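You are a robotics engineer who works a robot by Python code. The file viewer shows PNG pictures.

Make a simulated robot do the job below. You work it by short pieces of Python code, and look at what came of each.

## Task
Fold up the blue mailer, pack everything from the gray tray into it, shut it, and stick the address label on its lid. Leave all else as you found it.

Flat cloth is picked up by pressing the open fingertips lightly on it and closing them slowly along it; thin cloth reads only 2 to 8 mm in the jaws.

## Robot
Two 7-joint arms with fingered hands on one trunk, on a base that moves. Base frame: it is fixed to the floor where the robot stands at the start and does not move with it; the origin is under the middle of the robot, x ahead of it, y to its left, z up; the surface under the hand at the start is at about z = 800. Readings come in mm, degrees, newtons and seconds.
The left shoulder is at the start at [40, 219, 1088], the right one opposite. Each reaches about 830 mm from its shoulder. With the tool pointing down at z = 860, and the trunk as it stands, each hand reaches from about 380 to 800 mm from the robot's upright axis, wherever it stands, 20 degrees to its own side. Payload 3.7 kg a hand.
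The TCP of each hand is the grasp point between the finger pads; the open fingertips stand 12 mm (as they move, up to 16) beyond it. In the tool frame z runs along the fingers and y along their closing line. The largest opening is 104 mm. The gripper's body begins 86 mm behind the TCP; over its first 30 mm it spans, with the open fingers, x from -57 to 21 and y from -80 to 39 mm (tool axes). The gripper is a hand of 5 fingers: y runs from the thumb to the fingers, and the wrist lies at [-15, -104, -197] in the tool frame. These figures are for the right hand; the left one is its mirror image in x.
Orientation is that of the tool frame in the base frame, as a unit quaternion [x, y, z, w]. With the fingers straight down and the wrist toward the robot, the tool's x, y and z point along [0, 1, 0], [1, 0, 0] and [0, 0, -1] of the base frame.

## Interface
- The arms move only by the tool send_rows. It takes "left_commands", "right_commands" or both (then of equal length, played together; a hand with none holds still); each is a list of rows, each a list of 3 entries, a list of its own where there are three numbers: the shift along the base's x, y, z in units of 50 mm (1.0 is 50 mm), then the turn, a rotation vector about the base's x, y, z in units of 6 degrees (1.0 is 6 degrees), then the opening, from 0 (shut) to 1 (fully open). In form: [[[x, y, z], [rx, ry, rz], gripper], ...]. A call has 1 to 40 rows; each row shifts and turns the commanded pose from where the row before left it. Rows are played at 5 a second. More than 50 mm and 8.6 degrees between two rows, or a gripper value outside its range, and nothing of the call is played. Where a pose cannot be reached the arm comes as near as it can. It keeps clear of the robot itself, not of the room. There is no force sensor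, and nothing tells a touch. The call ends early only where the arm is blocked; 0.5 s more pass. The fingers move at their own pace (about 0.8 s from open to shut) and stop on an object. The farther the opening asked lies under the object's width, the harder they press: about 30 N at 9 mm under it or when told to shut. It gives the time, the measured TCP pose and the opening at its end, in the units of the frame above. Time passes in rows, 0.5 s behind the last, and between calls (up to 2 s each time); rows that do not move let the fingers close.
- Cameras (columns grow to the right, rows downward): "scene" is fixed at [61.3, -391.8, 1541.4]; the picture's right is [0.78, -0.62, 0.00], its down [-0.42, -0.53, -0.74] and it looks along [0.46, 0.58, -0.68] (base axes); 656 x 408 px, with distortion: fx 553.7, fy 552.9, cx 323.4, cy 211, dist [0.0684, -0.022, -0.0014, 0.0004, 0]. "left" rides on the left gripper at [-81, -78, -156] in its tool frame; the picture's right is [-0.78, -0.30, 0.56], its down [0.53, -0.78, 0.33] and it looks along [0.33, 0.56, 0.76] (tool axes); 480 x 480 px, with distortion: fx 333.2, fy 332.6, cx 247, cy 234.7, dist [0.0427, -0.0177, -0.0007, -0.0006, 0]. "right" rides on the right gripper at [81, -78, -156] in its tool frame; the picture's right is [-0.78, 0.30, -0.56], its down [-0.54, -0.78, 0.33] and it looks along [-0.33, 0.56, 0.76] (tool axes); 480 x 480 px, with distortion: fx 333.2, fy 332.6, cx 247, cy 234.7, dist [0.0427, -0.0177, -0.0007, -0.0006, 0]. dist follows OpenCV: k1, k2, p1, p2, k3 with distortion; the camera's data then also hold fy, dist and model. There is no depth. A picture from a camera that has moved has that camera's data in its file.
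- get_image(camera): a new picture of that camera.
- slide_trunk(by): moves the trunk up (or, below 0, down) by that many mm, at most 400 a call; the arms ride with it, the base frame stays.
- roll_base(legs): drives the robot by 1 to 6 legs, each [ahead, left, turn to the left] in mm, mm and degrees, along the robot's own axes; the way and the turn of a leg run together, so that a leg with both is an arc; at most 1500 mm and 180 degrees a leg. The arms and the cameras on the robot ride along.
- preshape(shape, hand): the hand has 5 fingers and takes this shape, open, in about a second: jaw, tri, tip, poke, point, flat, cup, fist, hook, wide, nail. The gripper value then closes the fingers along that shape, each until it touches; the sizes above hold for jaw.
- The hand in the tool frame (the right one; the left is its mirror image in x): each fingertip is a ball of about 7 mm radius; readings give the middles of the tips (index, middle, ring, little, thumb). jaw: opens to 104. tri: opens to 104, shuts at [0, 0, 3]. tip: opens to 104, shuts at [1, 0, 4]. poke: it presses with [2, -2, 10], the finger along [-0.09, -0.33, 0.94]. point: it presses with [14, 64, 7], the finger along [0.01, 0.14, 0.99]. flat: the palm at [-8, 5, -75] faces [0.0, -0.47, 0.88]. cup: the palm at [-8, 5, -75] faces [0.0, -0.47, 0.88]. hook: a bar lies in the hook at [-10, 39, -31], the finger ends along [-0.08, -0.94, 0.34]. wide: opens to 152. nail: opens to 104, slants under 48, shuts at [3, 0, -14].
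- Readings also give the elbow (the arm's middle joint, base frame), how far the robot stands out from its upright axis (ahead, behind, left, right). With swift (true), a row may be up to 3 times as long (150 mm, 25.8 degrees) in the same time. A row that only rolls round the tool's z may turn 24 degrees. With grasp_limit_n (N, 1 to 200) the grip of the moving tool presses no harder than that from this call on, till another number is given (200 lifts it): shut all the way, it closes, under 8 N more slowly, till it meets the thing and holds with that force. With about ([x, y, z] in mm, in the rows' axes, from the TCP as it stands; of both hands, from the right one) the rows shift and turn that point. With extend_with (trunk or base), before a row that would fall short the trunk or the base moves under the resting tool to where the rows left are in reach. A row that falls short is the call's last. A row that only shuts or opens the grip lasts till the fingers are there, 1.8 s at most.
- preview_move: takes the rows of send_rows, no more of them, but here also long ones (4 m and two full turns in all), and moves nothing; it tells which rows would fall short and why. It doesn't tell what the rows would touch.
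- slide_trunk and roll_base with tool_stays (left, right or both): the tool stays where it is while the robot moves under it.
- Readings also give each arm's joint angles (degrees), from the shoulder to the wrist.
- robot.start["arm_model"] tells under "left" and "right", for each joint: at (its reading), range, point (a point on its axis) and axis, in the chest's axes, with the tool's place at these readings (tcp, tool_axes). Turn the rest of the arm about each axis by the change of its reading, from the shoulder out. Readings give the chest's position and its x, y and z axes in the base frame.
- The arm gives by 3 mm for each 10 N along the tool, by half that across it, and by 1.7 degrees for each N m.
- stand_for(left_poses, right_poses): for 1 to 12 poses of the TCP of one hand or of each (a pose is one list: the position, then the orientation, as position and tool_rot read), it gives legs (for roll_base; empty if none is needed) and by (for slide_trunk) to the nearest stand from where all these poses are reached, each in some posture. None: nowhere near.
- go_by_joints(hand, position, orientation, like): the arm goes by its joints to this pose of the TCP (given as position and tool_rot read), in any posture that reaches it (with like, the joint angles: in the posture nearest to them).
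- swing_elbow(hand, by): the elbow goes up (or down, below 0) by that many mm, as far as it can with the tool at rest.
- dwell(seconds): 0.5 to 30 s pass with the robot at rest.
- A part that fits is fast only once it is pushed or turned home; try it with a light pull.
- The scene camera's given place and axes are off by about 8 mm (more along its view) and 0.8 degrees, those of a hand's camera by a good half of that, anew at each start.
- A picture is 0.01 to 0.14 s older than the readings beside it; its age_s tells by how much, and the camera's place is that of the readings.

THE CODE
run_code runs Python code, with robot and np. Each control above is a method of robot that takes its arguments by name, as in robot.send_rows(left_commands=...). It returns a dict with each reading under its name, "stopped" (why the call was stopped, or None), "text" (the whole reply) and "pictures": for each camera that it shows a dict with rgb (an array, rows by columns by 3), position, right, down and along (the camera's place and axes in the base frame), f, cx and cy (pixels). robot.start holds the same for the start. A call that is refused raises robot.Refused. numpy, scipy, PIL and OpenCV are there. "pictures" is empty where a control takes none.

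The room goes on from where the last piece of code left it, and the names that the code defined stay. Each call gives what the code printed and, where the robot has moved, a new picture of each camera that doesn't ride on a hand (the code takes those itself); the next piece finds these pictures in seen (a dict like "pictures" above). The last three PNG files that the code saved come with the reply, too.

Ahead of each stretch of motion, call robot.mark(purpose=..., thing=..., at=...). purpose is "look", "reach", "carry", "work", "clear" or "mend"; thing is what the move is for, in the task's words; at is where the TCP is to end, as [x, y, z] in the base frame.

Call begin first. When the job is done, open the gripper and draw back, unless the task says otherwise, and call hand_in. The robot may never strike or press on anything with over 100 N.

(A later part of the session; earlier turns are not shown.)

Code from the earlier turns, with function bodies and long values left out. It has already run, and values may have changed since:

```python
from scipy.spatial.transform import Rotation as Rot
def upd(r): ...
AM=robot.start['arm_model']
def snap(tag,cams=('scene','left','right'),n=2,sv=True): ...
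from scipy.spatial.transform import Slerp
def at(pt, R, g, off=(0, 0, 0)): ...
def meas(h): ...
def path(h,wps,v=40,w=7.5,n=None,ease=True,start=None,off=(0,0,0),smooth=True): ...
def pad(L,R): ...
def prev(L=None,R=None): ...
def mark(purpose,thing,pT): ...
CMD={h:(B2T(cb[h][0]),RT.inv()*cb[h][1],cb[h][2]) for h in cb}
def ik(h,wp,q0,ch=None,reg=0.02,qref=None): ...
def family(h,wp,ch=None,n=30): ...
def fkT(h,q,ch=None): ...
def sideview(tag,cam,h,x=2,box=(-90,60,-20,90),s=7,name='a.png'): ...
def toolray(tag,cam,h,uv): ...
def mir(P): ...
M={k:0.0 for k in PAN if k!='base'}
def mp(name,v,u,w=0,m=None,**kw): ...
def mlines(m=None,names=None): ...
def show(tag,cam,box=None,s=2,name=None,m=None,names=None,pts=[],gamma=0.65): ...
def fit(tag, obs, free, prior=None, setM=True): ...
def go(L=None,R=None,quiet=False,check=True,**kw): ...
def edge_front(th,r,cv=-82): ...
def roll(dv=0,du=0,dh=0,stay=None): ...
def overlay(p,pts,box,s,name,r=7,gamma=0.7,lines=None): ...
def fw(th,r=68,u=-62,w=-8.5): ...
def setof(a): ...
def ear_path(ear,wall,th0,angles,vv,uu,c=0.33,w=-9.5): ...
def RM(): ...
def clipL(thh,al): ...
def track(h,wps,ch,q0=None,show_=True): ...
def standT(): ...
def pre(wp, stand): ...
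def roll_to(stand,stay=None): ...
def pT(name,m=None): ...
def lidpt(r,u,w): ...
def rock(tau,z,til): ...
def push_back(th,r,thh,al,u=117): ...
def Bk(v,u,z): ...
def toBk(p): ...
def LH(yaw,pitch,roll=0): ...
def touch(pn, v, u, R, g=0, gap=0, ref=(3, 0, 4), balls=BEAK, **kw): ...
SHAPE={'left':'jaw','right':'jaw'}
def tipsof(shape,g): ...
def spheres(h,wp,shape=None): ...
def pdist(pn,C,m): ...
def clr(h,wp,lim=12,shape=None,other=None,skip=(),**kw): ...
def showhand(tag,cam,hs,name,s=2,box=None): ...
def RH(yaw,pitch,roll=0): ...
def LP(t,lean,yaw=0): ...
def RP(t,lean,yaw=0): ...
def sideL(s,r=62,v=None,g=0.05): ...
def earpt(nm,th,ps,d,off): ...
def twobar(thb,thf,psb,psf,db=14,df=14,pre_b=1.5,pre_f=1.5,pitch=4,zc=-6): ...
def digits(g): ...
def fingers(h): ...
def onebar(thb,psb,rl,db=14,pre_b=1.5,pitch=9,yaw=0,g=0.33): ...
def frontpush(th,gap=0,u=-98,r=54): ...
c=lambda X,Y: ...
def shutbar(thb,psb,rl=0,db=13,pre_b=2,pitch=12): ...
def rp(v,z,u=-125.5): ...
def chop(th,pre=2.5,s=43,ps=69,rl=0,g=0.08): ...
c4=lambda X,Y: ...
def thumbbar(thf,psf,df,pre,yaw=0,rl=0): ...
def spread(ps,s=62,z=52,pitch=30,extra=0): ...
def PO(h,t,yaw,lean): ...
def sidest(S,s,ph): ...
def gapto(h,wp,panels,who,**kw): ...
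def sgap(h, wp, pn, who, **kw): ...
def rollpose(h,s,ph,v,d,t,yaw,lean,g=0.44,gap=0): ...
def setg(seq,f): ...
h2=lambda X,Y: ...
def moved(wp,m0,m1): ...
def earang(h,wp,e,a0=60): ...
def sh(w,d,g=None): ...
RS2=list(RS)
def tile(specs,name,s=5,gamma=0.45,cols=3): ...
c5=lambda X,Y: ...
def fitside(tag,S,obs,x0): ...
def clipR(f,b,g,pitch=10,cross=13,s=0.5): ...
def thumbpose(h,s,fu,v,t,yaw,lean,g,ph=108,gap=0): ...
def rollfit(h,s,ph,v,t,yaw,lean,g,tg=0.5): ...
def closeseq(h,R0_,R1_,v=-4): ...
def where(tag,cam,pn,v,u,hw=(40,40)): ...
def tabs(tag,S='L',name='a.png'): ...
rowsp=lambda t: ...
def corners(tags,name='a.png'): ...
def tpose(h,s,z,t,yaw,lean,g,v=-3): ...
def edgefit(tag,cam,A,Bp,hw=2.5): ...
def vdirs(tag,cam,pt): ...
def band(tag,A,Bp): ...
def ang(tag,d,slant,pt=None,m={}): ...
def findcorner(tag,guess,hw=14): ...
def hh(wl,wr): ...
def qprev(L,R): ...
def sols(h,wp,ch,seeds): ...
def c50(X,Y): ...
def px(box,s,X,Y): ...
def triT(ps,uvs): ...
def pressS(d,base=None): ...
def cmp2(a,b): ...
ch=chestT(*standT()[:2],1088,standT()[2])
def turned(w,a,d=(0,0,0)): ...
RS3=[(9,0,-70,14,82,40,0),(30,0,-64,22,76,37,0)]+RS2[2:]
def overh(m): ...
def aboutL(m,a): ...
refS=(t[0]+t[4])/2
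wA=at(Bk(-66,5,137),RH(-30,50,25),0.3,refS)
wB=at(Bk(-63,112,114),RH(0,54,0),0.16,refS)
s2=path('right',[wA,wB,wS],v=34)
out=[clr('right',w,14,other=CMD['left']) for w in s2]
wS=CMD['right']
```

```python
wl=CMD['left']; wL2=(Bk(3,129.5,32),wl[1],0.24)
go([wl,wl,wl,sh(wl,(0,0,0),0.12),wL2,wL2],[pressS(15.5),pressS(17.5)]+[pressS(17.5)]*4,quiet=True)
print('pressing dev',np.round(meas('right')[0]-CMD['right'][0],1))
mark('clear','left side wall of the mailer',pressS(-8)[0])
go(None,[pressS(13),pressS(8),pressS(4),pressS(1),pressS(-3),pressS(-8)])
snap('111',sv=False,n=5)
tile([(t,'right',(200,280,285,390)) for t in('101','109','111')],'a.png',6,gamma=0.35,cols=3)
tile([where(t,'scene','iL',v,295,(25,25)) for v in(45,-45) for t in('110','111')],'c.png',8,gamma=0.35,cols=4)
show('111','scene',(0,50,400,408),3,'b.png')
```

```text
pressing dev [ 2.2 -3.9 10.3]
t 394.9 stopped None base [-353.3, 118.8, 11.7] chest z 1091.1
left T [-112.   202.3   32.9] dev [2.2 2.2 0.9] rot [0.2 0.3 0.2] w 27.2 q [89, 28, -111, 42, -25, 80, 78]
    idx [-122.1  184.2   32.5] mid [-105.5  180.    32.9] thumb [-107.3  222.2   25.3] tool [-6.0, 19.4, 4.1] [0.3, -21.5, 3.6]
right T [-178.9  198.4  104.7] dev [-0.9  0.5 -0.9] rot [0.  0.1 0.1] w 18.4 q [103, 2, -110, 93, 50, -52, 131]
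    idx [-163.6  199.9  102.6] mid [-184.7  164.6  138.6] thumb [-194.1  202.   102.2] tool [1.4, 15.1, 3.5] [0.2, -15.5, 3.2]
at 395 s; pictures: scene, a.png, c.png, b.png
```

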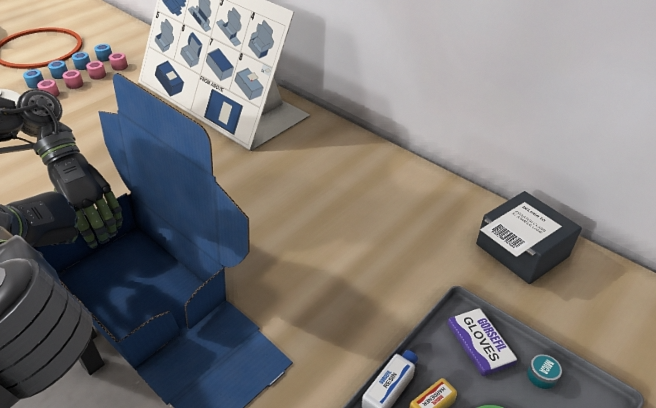

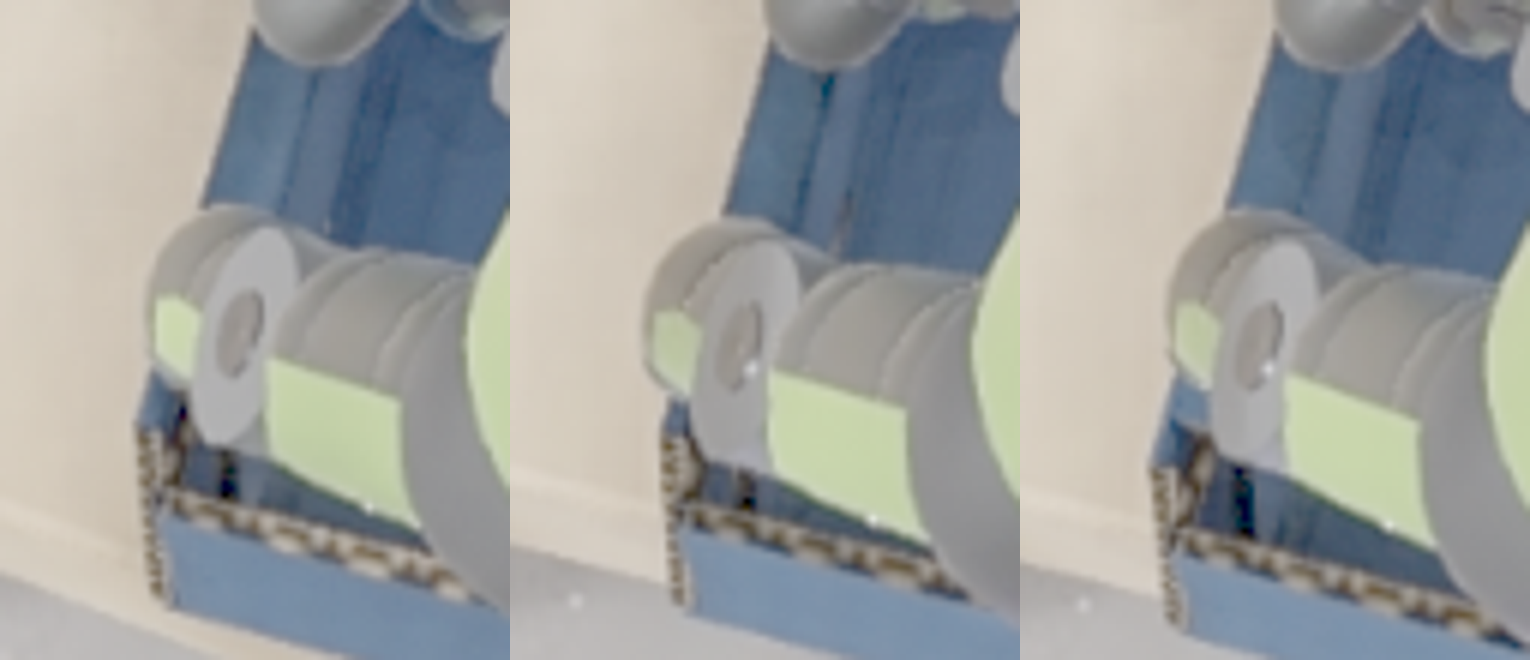

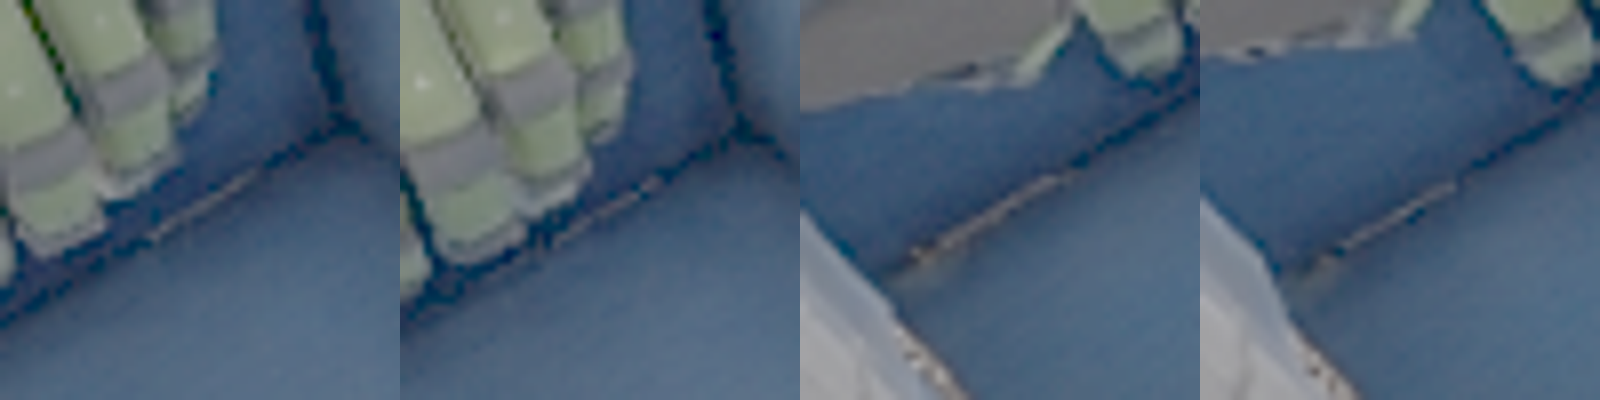

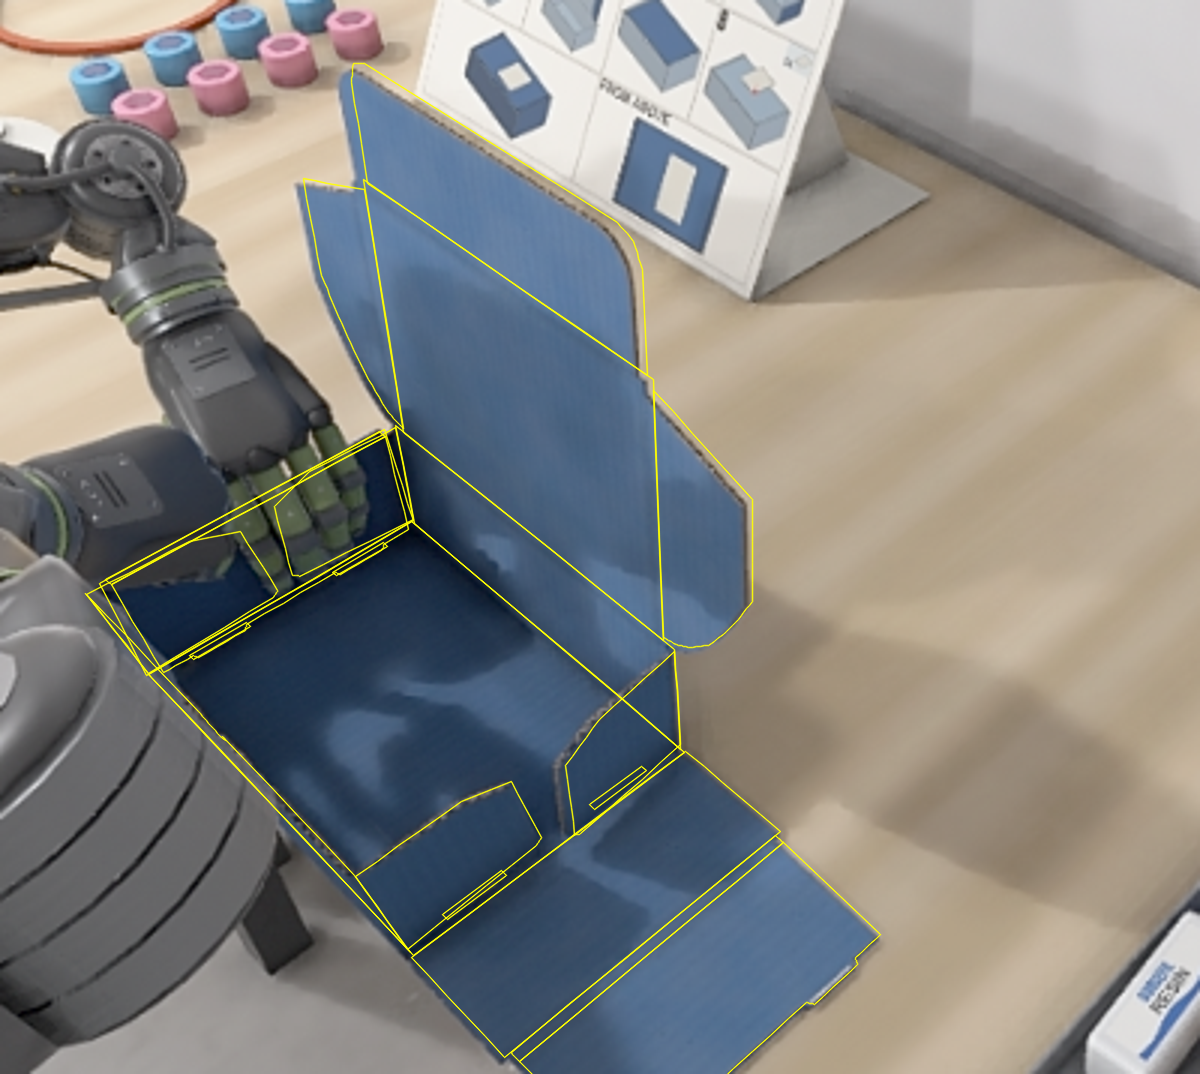

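```python
M.update(sL=90,tL=86,iL=94,eBR=84)
M0=dict(M); M5=dict(M0); M5['dv']-=44; M5['yaw']-=1
Rk=RH(0,58,0); ti=tipsof('tip',0.3)[0]
k0=at(Bk(-68,70,122),RH(0,56,0),0.25,ti); k1=at(Bk(-74,-10,112),Rk,0.3,ti); k2=at(Bk(-77,-38,92),Rk,0.3,ti); k3=at(Bk(-78,-42,67),Rk,0.3,ti)
k4=sh(k3,(-50,0,0))
sA=path('right',[k0,k1,k2,k3],v=36); sB=path('right',[k4],n=6,start=k3)
M.update(M5); W=[rollpose('right',*r) for r in RS2]; Rent=W[0][0][1]; M.update(M0)
Sl=Slerp([0,1],Rot.concatenate([Rk,Rent]))
k5=sh(k4,(5,-8,36)); k6=(k4[0]+[-12,-65,62],Sl(0.3),0.3); k7=(np.array([-315,-150,100.]),Sl(0.68),0.3); k8=(np.array([-325,-182,40.]),Sl(1.0),0.3)
sC=path('right',[k5,k6,k7,k8],v=40,w=7.9,start=k4)
sR=sA+sB+sC
wl=CMD['left']
l1=(Bk(4,129.5,50),wl[1],0.3); l2=(Bk(5,128,90),wl[1],0.32); l3=(Bk(0,110,112),PO('left',7,-4,2),0.42)
M.update(M5); Rh=PO('left',1,0,6); wH=(Bk(12,30,12),Rh,0.5); l4=(Bk(11,55,92),PO('left',2,0,5),0.5); l5=(Bk(12,30,30),Rh,0.5); M.update(M0)
sL=[wl]+path('left',[l1,l2,l3],v=22)
print(len(sA),len(sB),len(sC),len(sL))
sL+=[sL[-1]]*max(0,len(sA)+len(sB)-len(sL)-1)
sL+=path('left',[l4,l5,sh(wH,(0,0,6))],v=24,start=l3)
sL,sR=pad(sL,sR)
for i,(a,b) in enumerate(zip(sL,sR)):
    f=np.clip((i-len(sA)+0.5)/5.5,0,1); M.update({k:M0[k]+(M5[k]-M0[k])*f for k in('dv','yaw')})
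    print(i,np.round(b[0]),clr('right',b,12,other=a),'| L',clr('left',a,8))
M.update(M0); print(qprev(sL,sR))
```

```text
8 6 14 7
0 [-187.  187.  112.] HAND:idx5-idx0 22 | L eFL:idx3 3, tL:idx2 6, iL:idx3 6, HAND:idx0-idx4 12
1 [-202.  166.  122.]  | L eFL:idx4 5, tL:idx3 8, iL:idx3 7, HAND:idx0-idx4 10
2 [-212.  138.  125.]  | L HAND:idx0-idx3 9
3 [-217.  107.  123.]  | L HAND:idx1-idx2 9
4 [-220.   75.  118.]  | L HAND:idx2-idx2 8
5 [-224.   46.  106.]  | L HAND:idx1-idx0 2
6 [-226.   33.   85.] front:idx6 10 | L HAND:idx1-idx0 -1
7 [-227.   32.   70.] front:lit3 1 | L HAND:idx1-idx0 -1
8 [-232.   32.   70.] front:lit2 1 | L HAND:idx1-idx0 -1
9 [-241.   32.   70.] front:lit2 -0 | L HAND:idx1-idx0 -1
10 [-252.   32.   70.] front:lit2 -3 | L HAND:idx1-idx0 -1
11 [-263.   32.   70.] front:lit2 -5 | L HAND:idx1-idx0 -1
12 [-272.   32.   70.] front:lit2 -6, eFR:lit2 12 | L HAND:idx1-idx0 -1
13 [-277.   32.   70.] front:lit2 -3, eFR:lit2 12 | L HAND:idx2-mid0 -6
14 [-274.   29.   90.] front:idx6 9 | L HAND:idx2-ring0 -14
15 [-272.   21.  110.]  | L HAND:th2-idx1 -20
16 [-276.    7.  122.]  | L HAND:th0-body -25
17 [-282.  -10.  129.]  | L HAND:body-body -28
18 [-288.  -29.  132.]  | L HAND:body-body -30
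19 [-294.  -53.  131.]  | L HAND:body-idx0 -32
20 [-300.  -83.  125.]  | L base:idx6 5, BENCH:idx6 7, HAND:body-ring1 -29
21 [-307. -114.  116.]  | L base:idx6 5, BENCH:idx6 7, HAND:body-ring1 -29
22 [-312. -140.  106.]  | L base:idx6 5, BENCH:idx6 7, HAND:body-ring1 -29
23 [-316. -155.   95.]  | L base:idx6 5, BENCH:idx6 7, HAND:body-ring1 -29
24 [-320. -167.   82.]  | L base:idx6 5, BENCH:idx6 7, HAND:body-ring1 -29
25 [-323. -177.   65.]  | L base:idx6 5, BENCH:idx6 7, HAND:body-ring1 -29
26 [-324. -181.   49.]  | L base:idx6 5, BENCH:idx6 7, HAND:body-ring1 -29
27 [-325. -182.   40.]  | L base:idx6 5, BENCH:idx6 7, HAND:body-ring1 -29
right hand would fall short: row 19, 20, 21, 22, 23, 24, 25 (row 19: joint 4 at its end (1 is at the shoulder); short by 16.0 mm and 6.0 degrees; anot
at 395 s; pictures: scene
```

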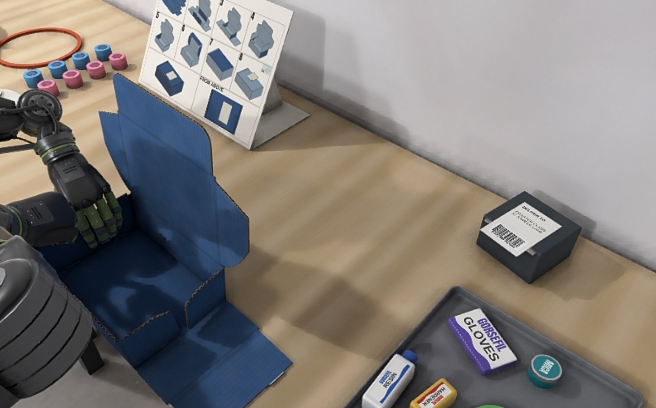

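```python
Rk=RH(-8,67,0)
k1=at(Bk(-72,-8,114),Rk,0.3,ti); k2=at(Bk(-76,-38,94),Rk,0.3,ti); k3=at(Bk(-78,-42,70),Rk,0.3,ti); k4=sh(k3,(-50,0,0))
sA=path('right',[k0,k1,k2,k3],v=36); sB=path('right',[k4],n=6,start=k3)
RC=RH(-22,32,0); Sl=Slerp([0,1],Rot.concatenate([RC,Rent]))
k5=sh(k4,(6,-6,34)); k6=(np.array([-258,-45,135.]),RC,0.3); k7=(np.array([-285,-135,115.]),Sl(0.55),0.3); k8=(np.array([-325,-185,42.]),Sl(1.0),0.3)
sC=path('right',[k5,k6,k7,k8],v=42,w=8,start=k4); sR=sA+sB+sC
sL=[wl]+path('left',[l1,l2,l3],v=22)
sL+=[sL[-1]]*max(0,len(sA)+len(sB)-len(sL))
sL+=path('left',[l4,l5,sh(wH,(0,0,6))],v=20,start=l3)
sL,sR=pad(sL,sR)
for i,(a,b) in enumerate(zip(sL,sR)):
    f=np.clip((i-len(sA)+0.5)/5.5,0,1); M.update({k:M0[k]+(M5[k]-M0[k])*f for k in('dv','yaw')})
    print(i,np.round(b[0]),clr('right',b,12,other=a),'| L',clr('left',a,8,other=b))
M.update(M0); print(qprev(sL,sR))
```

```text
0 [-187.  187.  112.] HAND:idx5-idx0 22 | L eFL:idx3 3, tL:idx2 6, iL:idx3 6, HAND:idx0-idx5 22
1 [-203.  165.  121.]  | L eFL:idx4 5, tL:idx3 8, iL:idx3 7
2 [-212.  138.  125.]  | L 
3 [-215.  106.  123.]  | L 
4 [-218.   74.  119.]  | L 
5 [-222.   44.  109.]  | L 
6 [-225.   31.   89.] front:idx6 11 | L 
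7 [-227.   29.   74.] front:idx6 8 | L 
8 [-232.   29.   74.] front:idx6 7 | L 
9 [-241.   29.   74.] front:idx6 6 | L 
10 [-252.   29.   74.] front:idx6 3 | L 
11 [-262.   29.   74.] front:idx6 0 | L 
12 [-272.   29.   74.] front:idx6 -1 | L 
13 [-277.   29.   74.] front:idx6 3 | L 
14 [-273.   27.   94.] front:idx6 12 | L 
15 [-269.   20.  112.]  | L 
16 [-265.    8.  121.]  | L 
17 [-262.   -6.  128.]  | L 
18 [-260.  -22.  133.]  | L 
19 [-258.  -37.  135.]  | L 
20 [-258.  -51.  135.]  | L 
21 [-260.  -66.  134.]  | L 
22 [-264.  -80.  132.]  | L base:idx6 5, BENCH:idx6 7
23 [-268.  -95.  128.]  | L base:idx6 5, BENCH:idx6 7
24 [-274. -109.  125.]  | L base:idx6 5, BENCH:idx6 7
25 [-279. -123.  120.]  | L base:idx6 5, BENCH:idx6 7
26 [-285. -135.  115.]  | L base:idx6 5, BENCH:idx6 7
27 [-291. -146.  108.]  | L base:idx6 5, BENCH:idx6 7
28 [-298. -156.   97.]  | L base:idx6 5, BENCH:idx6 7
29 [-305. -166.   82.]  | L base:idx6 5, BENCH:idx6 7
30 [-314. -175.   66.]  | L base:idx6 5, BENCH:idx6 7
31 [-321. -182.   50.]  | L base:idx6 5, BENCH:idx6 7
32 [-325. -185.   42.]  | L base:idx6 5, BENCH:idx6 7
ok
at 395 s; pictures: scene
```

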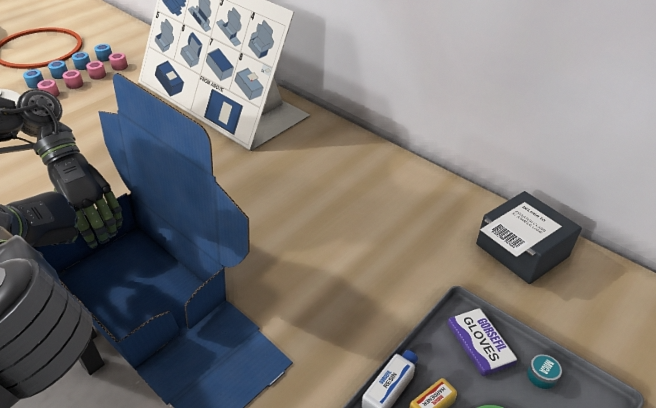

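```python
mark('carry','mailer, to the bench edge',k4[0])
n=len(sA)+len(sB)
go(sL[:n],sR[:n])
M.update(M5)
snap('112',sv=False)
show('112','scene',(0,50,400,408),3,'a.png')
show('112','left',None,2,'c.png')
show('112','right',None,2,'b.png')
```

```text
t 398.1 stopped None base [-353.3, 118.7, 11.7] chest z 1091.3
left T [-118.   181.8  112.5] dev [0.2 1.  0.5] rot [0.  0.1 0.1] w 44.2 q [102, 33, -114, 58, -28, 72, 93]
    idx [-127.3  153.4  112.2] mid [-110.9  151.4  112.1] thumb [-114.9  210.5  106.6] tool [-5.8, 29.1, 3.7] [-0.6, -29.3, 2.3]
right T [-275.9   28.1   71.4] dev [ 0.7 -1.3 -2.1] rot [-0.   0.2  0.1] w 29.1 q [108, 29, -119, 128, 42, -53, 124]
    idx [-252.7   32.1   66.9] mid [-275.7    0.9  111.3] thumb [-299.    27.5   68.6] tool [0.0, 23.4, 4.8] [0.1, -23.1, 3.2]
at 398 s; pictures: scene, a.png, c.png, b.png
```

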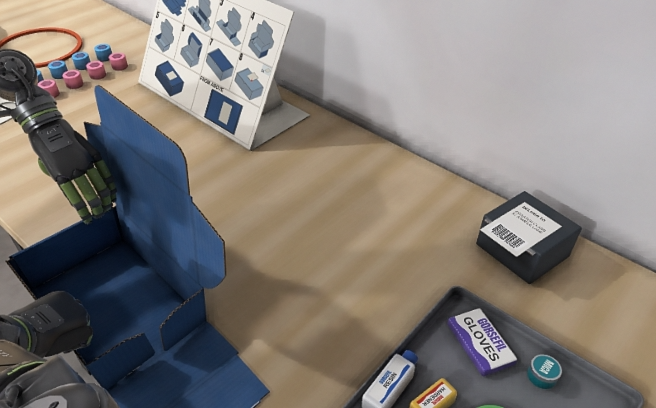

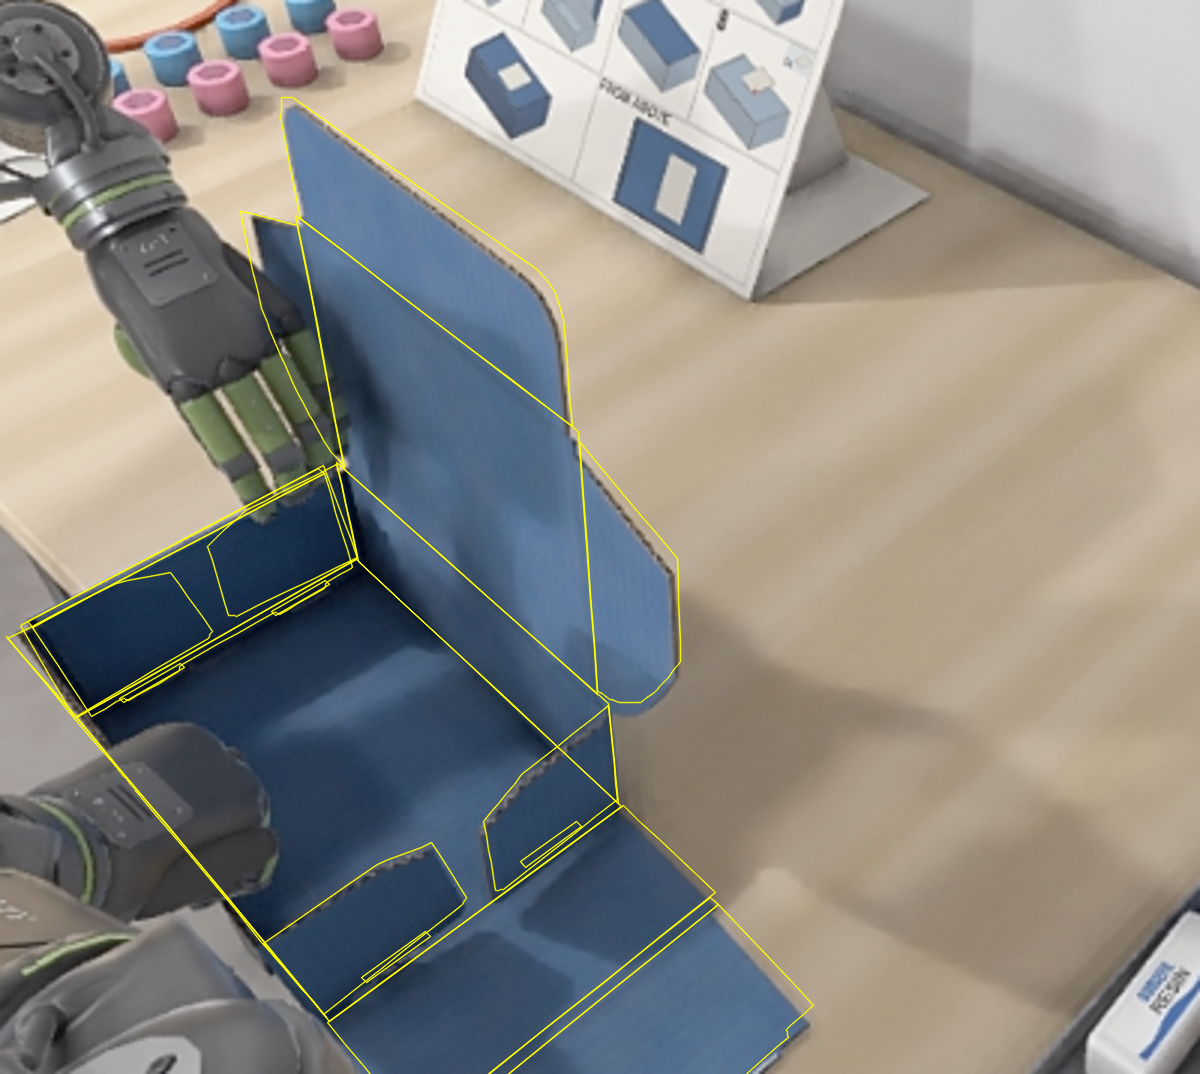

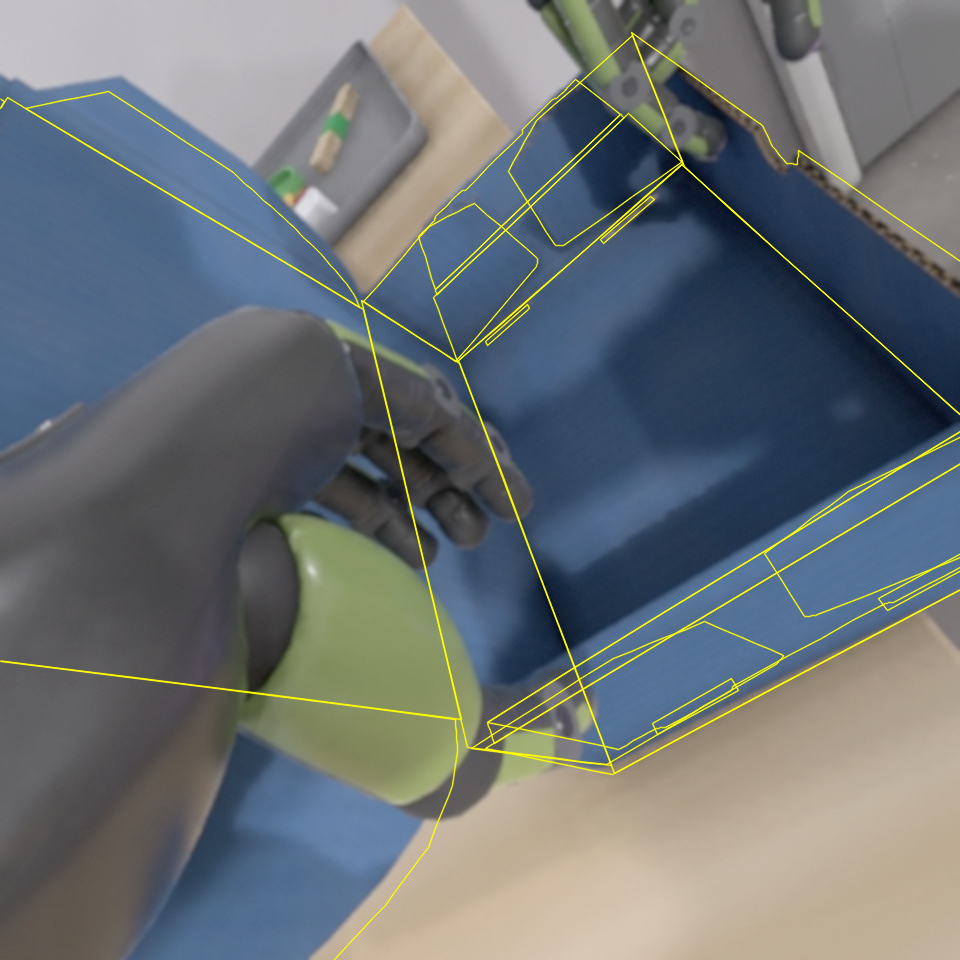

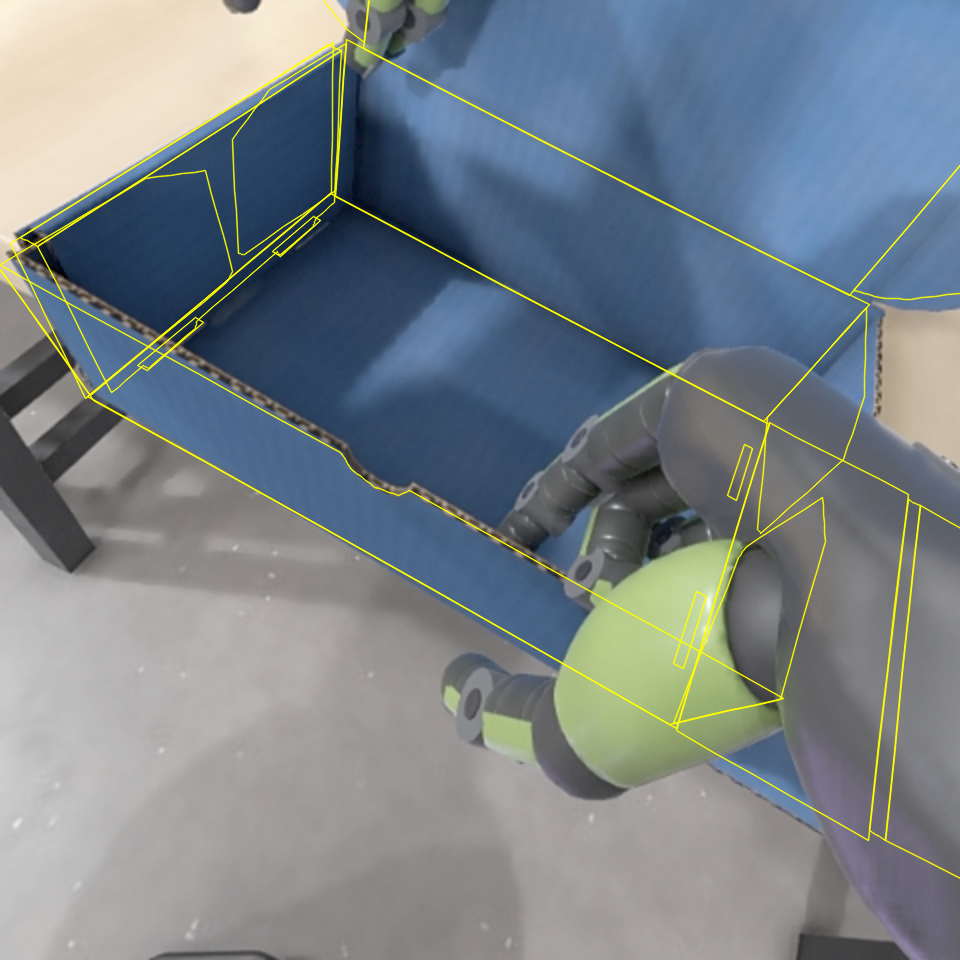

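```python
obs=[('scene','iR',79.6,-293,c50(809,1023)),('scene','sR',86.5,-210,c50(712,901)),('scene','back',163.5,-129.5,c50(607,709)),('scene','flR',301.5,-190,c50(676,573)),('right','front',-163.5,129.5,h2(8,254)),('right','sL',86.5,210,h2(336,44)),('right','sL',-86.5,132.5,h2(88,393)),('right','back',163.5,-129.5,h2(880,305)),('scene','flL',301.5,190,c50(253,217))]
fit('112',obs,['dv','du','yaw','front','back','lid'])
print(overh(M))
Rh=PO('left',1,0,6); wH=(Bk(10,30,12),Rh,0.5); l4=(Bk(14,62,96),PO('left',3,0,4),0.48); l5=(Bk(10,30,32),Rh,0.5)
sL2=path('left',[l4,l5,sh(wH,(0,0,-5))],v=20)
sR2=sR[n:]
a_,b_=pad(sL2,sR2)
print([clr('left',a,10,other=b) for a,b in zip(sL2,sR2)]); print([clr('right',b,10,other=a) for a,b in zip(a_,b_)])
mark('reach','right side panel of the mailer',sR2[-1][0])
go(sL2,sR2)
r=upd(robot.preshape(shape='jaw',hand='right')); SHAPE['right']='jaw'; CMD['right']=(CMD['right'][0],CMD['right'][1],1.0)
snap('113',sv=False)
show('113','scene',(0,50,400,408),3,'a.png')
show('113','left',None,2,'c.png')
show('113','right',None,2,'b.png')
```

```text
{'dv': -169.7, 'du': 69.4, 'yaw': -5.3, 'front': 85.3, 'back': 81.0, 'lid': 3.6} res [1.7 0.9 2.  1.7 0.7 3.  1.7 2.8 2.3]
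59.51468038100268
['', '', '', '', '', '', '', '', 'base:idx6 3, BENCH:idx6 5', 'base:idx6 -6, BENCH:idx6 -4']
['', '', '', '', '', '', '', '', '', '', '', '', '', '', '', '', '', '', '']
t 403.7 stopped None base [-353.3, 118.7, 11.7] chest z 1089.9
left T [-156.2   98.5   15.9] dev [0.8 0.2 8.9] rot [ 0.2 -0.4  0.4] w 52.1 q [99, 30, -121, 79, -38, 43, 104]
    idx [-164.8   66.1   12.3] mid [-147.7   64.6   13.4] thumb [-153.3  131.6   12.6] tool [-6.1, 33.0, 3.4] [-0.3, -33.3, 2.9]
right T [-325.3 -185.8   39.9] dev [-0.3 -0.8 -2.1] rot [-0.1  0.1 -0.1] w 32.5 q [3, 68, -56, 105, 43, 67, 2]
    idx [-319.4 -180.9   61.7] mid [-351.4 -226.1   44.4] thumb [-325.4 -185.8   16.6] tool [-0.8, 22.7, 4.4] [0.1, -23.1, 3.2]
at 406 s; pictures: scene, a.png, c.png, b.png
```

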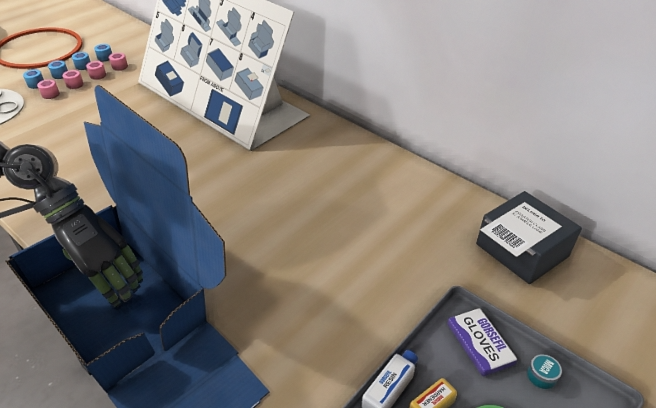

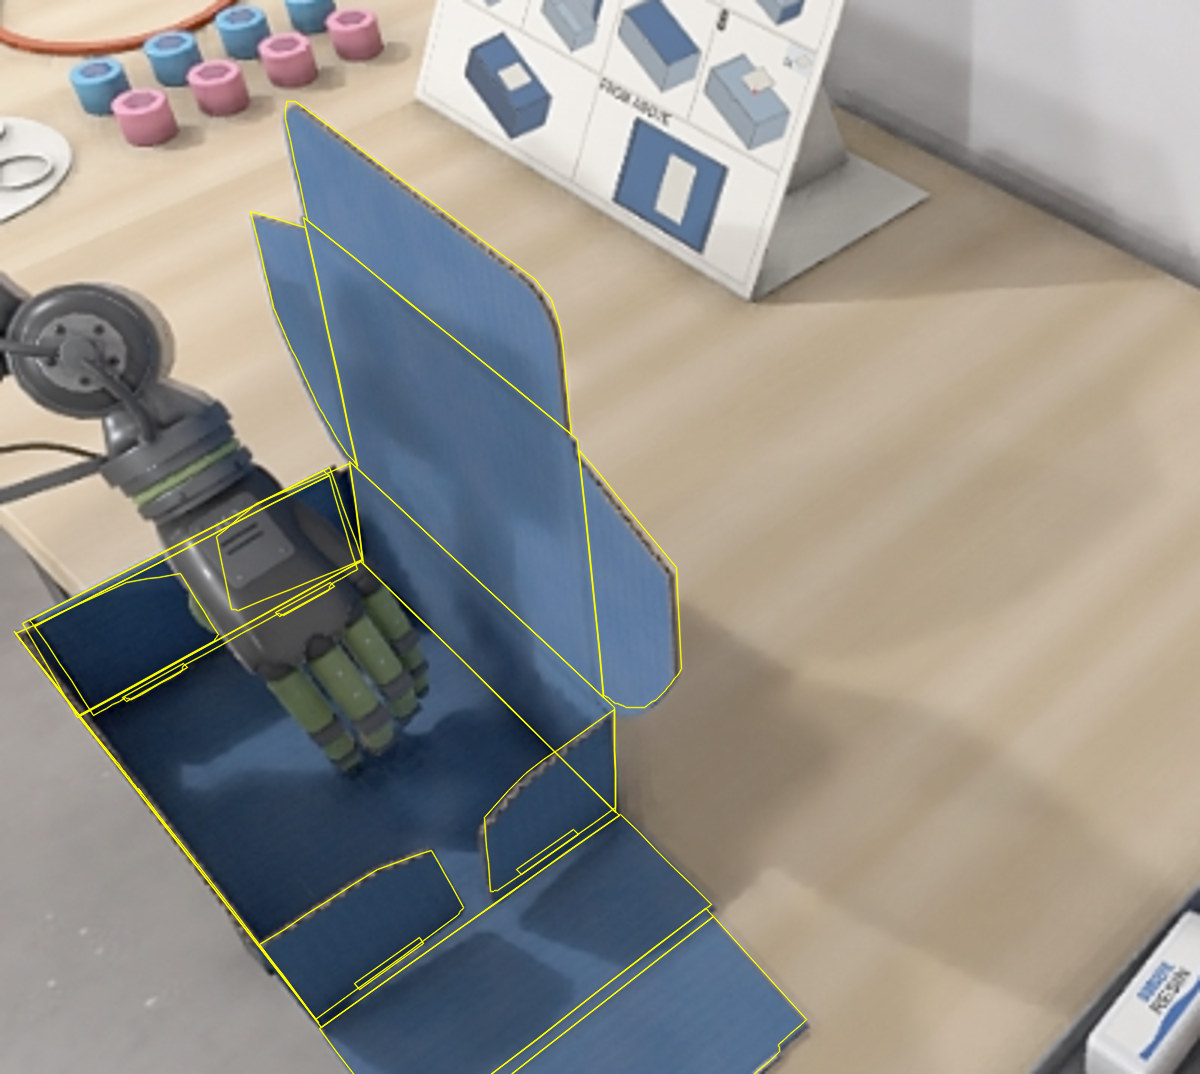

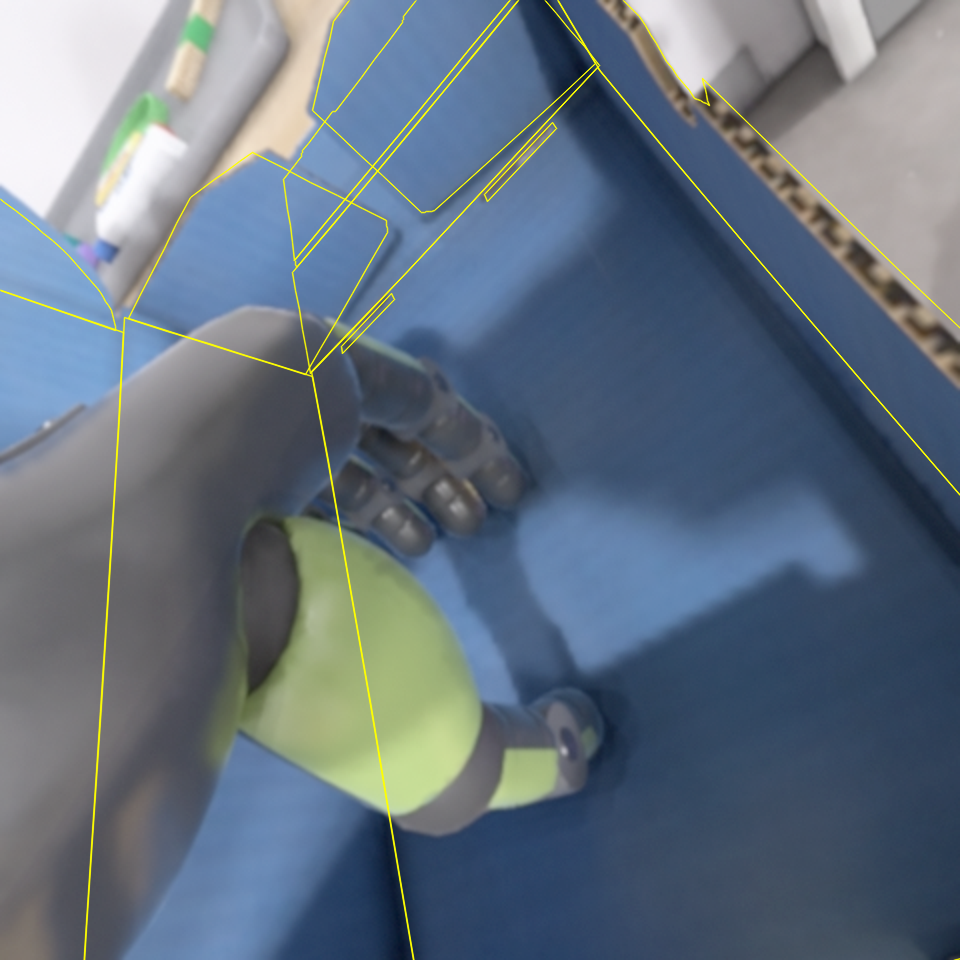

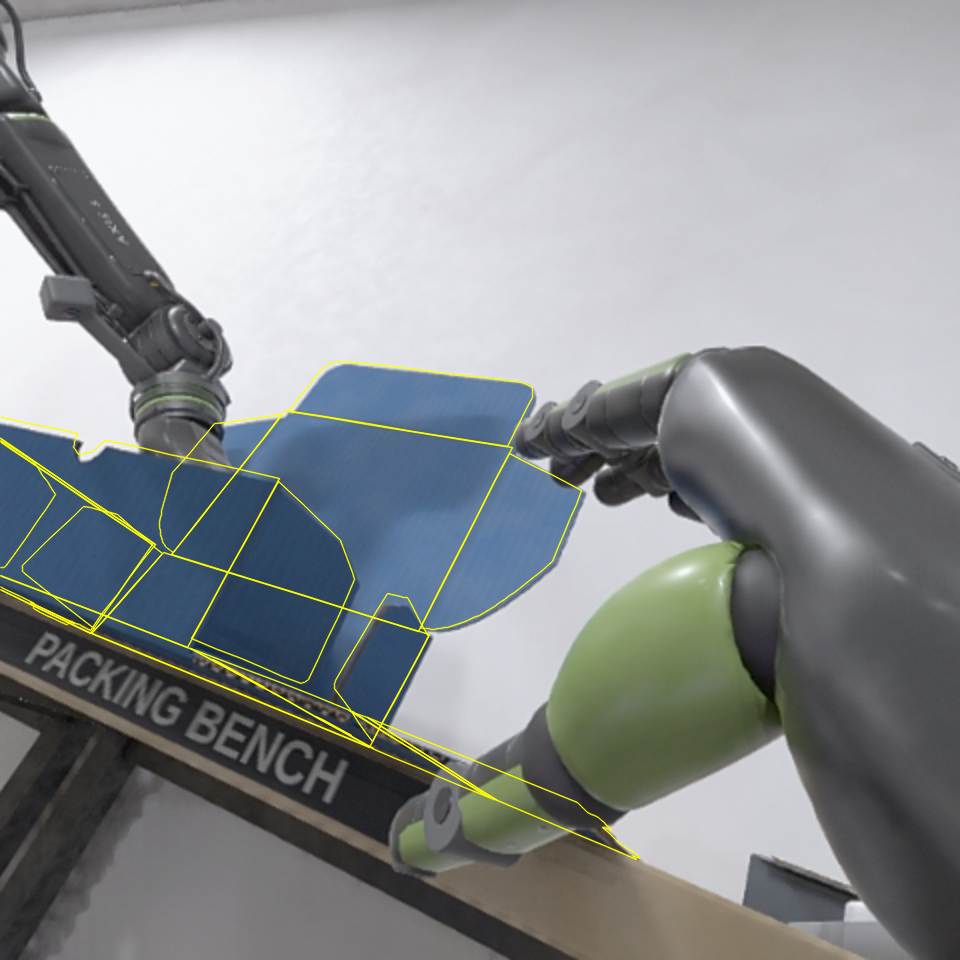

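```python
obs=[('scene','iR',79.6,-293,c50(809,1023)),('scene','sR',86.5,-210,c50(712,901)),('scene','back',163.5,-129.5,c50(609,709)),('scene','flR',301.5,-190,c50(676,571)),('scene','front',-163.5,-129.5,c50(266,957)),('left','back',163.5,-129.5,h2(122,316)),('right','front',-163.5,-129.5,h2(277,477)),('right','back',163.5,-129.5,h2(433,637))]
fit('113',obs,['dv','du','yaw','front','back','lid'])
W=[rollpose('right',*r) for r in RS3]; w0=W[0][0]
e1=(w0[0]+[-68,-16,6.],w0[1],0.44); e2=(w0[0]+[-50,-13,-30.],w0[1],0.44); e3=sh(w0,(-3,0,-28))
sE=path('right',[e1,e2,e3],v=30)
for w in sE: print(np.round(w[0]),round(w[2],2),clr('right',w,15))
for w,st in W: print(np.round(w[0]),clr('right',w,10,other=CMD['left'],**st))
sW=path('right',[w for w,_ in W],v=22,w=6,start=sE[-1])
cs=closeseq('right',W[-1][0][1],PO('right',11,0.5,1))
print(len(sE),len(sW),len(cs)); r=prev(None,sE+sW+cs)
q,out=track('right',(sE+sW+cs)[::3],ch)
print(AM['right']['range'])
```

```text
{'dv': -171.1, 'du': 67.3, 'yaw': -4.8, 'front': 83.2, 'back': 80.3, 'lid': 5.0} res [1.2 1.1 2.3 0.3 3.9 0.9 2.1 1.3]
[-327. -185.   29.] 0.89 
[-329. -184.    6.] 0.68 
[-329. -183.  -19.] 0.44 
[-319. -181.  -49.] 0.44 
[-301. -177.  -55.] 0.44 
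[-279. -171.  -54.] 0.44 iR:ring3 9
[-264. -167.  -53.] 0.44 iR:ring2 4
[-261. -167.  -25.] iR:mid3 0
[-257. -167.   19.] iR:idx5 0
[-240. -156.   64.] iR:idx6 -0
[-204. -117.  101.] iR:idx6 -0
[-184.  -69.  105.] iR:idx6 -0
[-181.  -54.   94.] eBR:th6 5, sR:th6 4, tR:th6 6, iR:idx6 0
[-182.  -48.   81.] eFR:th6 10, eBR:th6 6, sR:th6 1, tR:th5 9, iR:idx6 -0
[-185.  -45.   69.] eFR:th6 4, sR:th6 1, tR:th5 9, iR:idx6 0
[-187.  -43.   50.] eFR:th6 0, sR:th6 0, tR:th2 4, iR:idx6 0
[-187.  -44.   36.] eFR:th2 0, sR:th2 -1, tR:th2 -0, iR:idx6 0
7 20 7
every row is in reach
right fingertips at the last pose, as now bent (base frame): [[140.0, 196.0, 842.0], [157.0, 198.0, 842.0], [173.0, 200.0, 846.0], [189.0, 196.0, 865.0], [160.0, 82.0, 821.0]]
r [  6  68 -61 103  43  70   2] err 0.0 margin 41 elbow [-627. -482.  155.] wrist [-463. -346.  -47.]
r [  9  56 -65  85  38  76   5] err 0.0 margin 39 elbow [-614. -448.   99.] wrist [-457. -340. -125.]
r [ 16  50 -65  77  38  73   9] err 0.0 margin 42 elbow [-583. -425.   80.] wrist [-402. -326. -129.]
r [ 17  58 -64  90  40  64   9] err 0.0 margin 51 elbow [-587. -454.  115.] wrist [-395. -332.  -70.]
r [ 30  68 -68 101  36  49  17] err 0.0 margin 43 elbow [-576. -483.  176.] wrist [-361. -348.   28.]
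r [ 52  67 -77 102  24  38  30] err 0.0 margin 42 elbow [-535. -479.  203.] wrist [-304. -329.  103.]
r [ 74  59 -94 102  16  26  36] err 0.0 margin 42 elbow [-477. -457.  237.] wrist [-265. -273.  153.]
r [  89   54 -110  110   24    6   26] err 0.0 margin 34 elbow [-450. -443.  279.] wrist [-281. -224.  180.]
r [  87   50 -103  115   45  -22    7] err 0.0 margin 29 elbow [-431. -426.  272.] wrist [-299. -173.  203.]
r [ 79  48 -92 111  66 -32 -14] err 0.0 margin 33 elbow [-427. -418.  246.] wrist [-279. -167.  210.]
r [ 64  42 -68  94  98 -55 -45] err 0.0 margin 50 elbow [-423. -394.  189.] wrist [-210. -193.  212.]
r [ 60  38 -58  87 100 -65 -49] err 0.0 margin 50 elbow [-419. -376.  166.] wrist [-187. -202.  210.]
[[-66.0, 170.0], [-23.0, 147.0], [-147.0, 147.0], [2.0, 144.0], [-164.0, 164.0], [-115.0, 115.0], [-172.0, 172.0]]
at 408 s; pictures: scene
```

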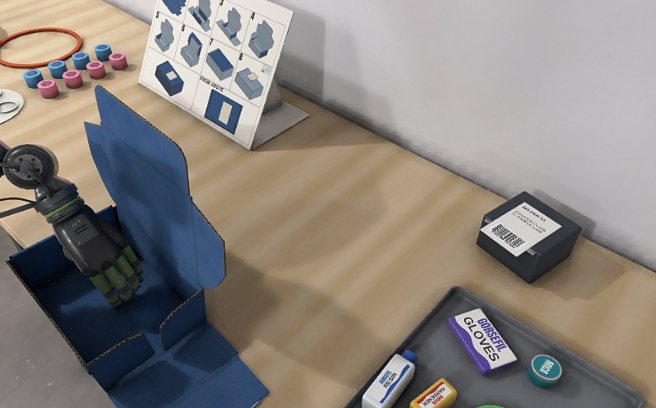

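```python
sE=setg(sE,lambda i,a:[0.8,0.58,0.38,0.38,0.38,0.44,0.44][i])
s1=path('right',[w for w,_ in W[:5]],v=22,w=6,start=sE[-1])
mark('work','right side wall of the mailer',W[4][0][0])
go(None,sE+s1,grasp_limit_n=9)
M.update(W[4][1])
snap('114',sv=False)
show('114','scene',(0,50,400,408),3,'a.png')
show('114','left',None,2,'c.png')
show('114','right',None,2,'b.png')
```

```text
t 412.3 stopped None base [-353.3, 118.7, 11.7] chest z 1089.9
left T [-156.7   97.8   14.4] dev [ 0.3 -0.6  7.4] rot [ 0.6 -0.2  0.3] w 50.9 q [99, 29, -121, 79, -38, 43, 105]
    idx [-165.2   66.5    9.9] mid [-148.2   63.9   11.6] thumb [-153.7  130.6   11.4] tool [-6.1, 31.9, 4.1] [-0.2, -33.0, 2.8]
right T [-184.4  -70.8  104.7] dev [-0.5 -1.8 -0.4] rot [ 0.1 -0.5 -0.3] w 45.2 q [60, 59, -77, 103, -4, 25, 52]
    idx [-189.1  -48.4  120.7] mid [-173.7  -50.7  127.8] thumb [-181.7  -90.9   81.2] tool [5.4, 27.3, 2.3] [-0.1, -30.9, 2.6]
at 412 s; pictures: scene, a.png, c.png, b.png
```

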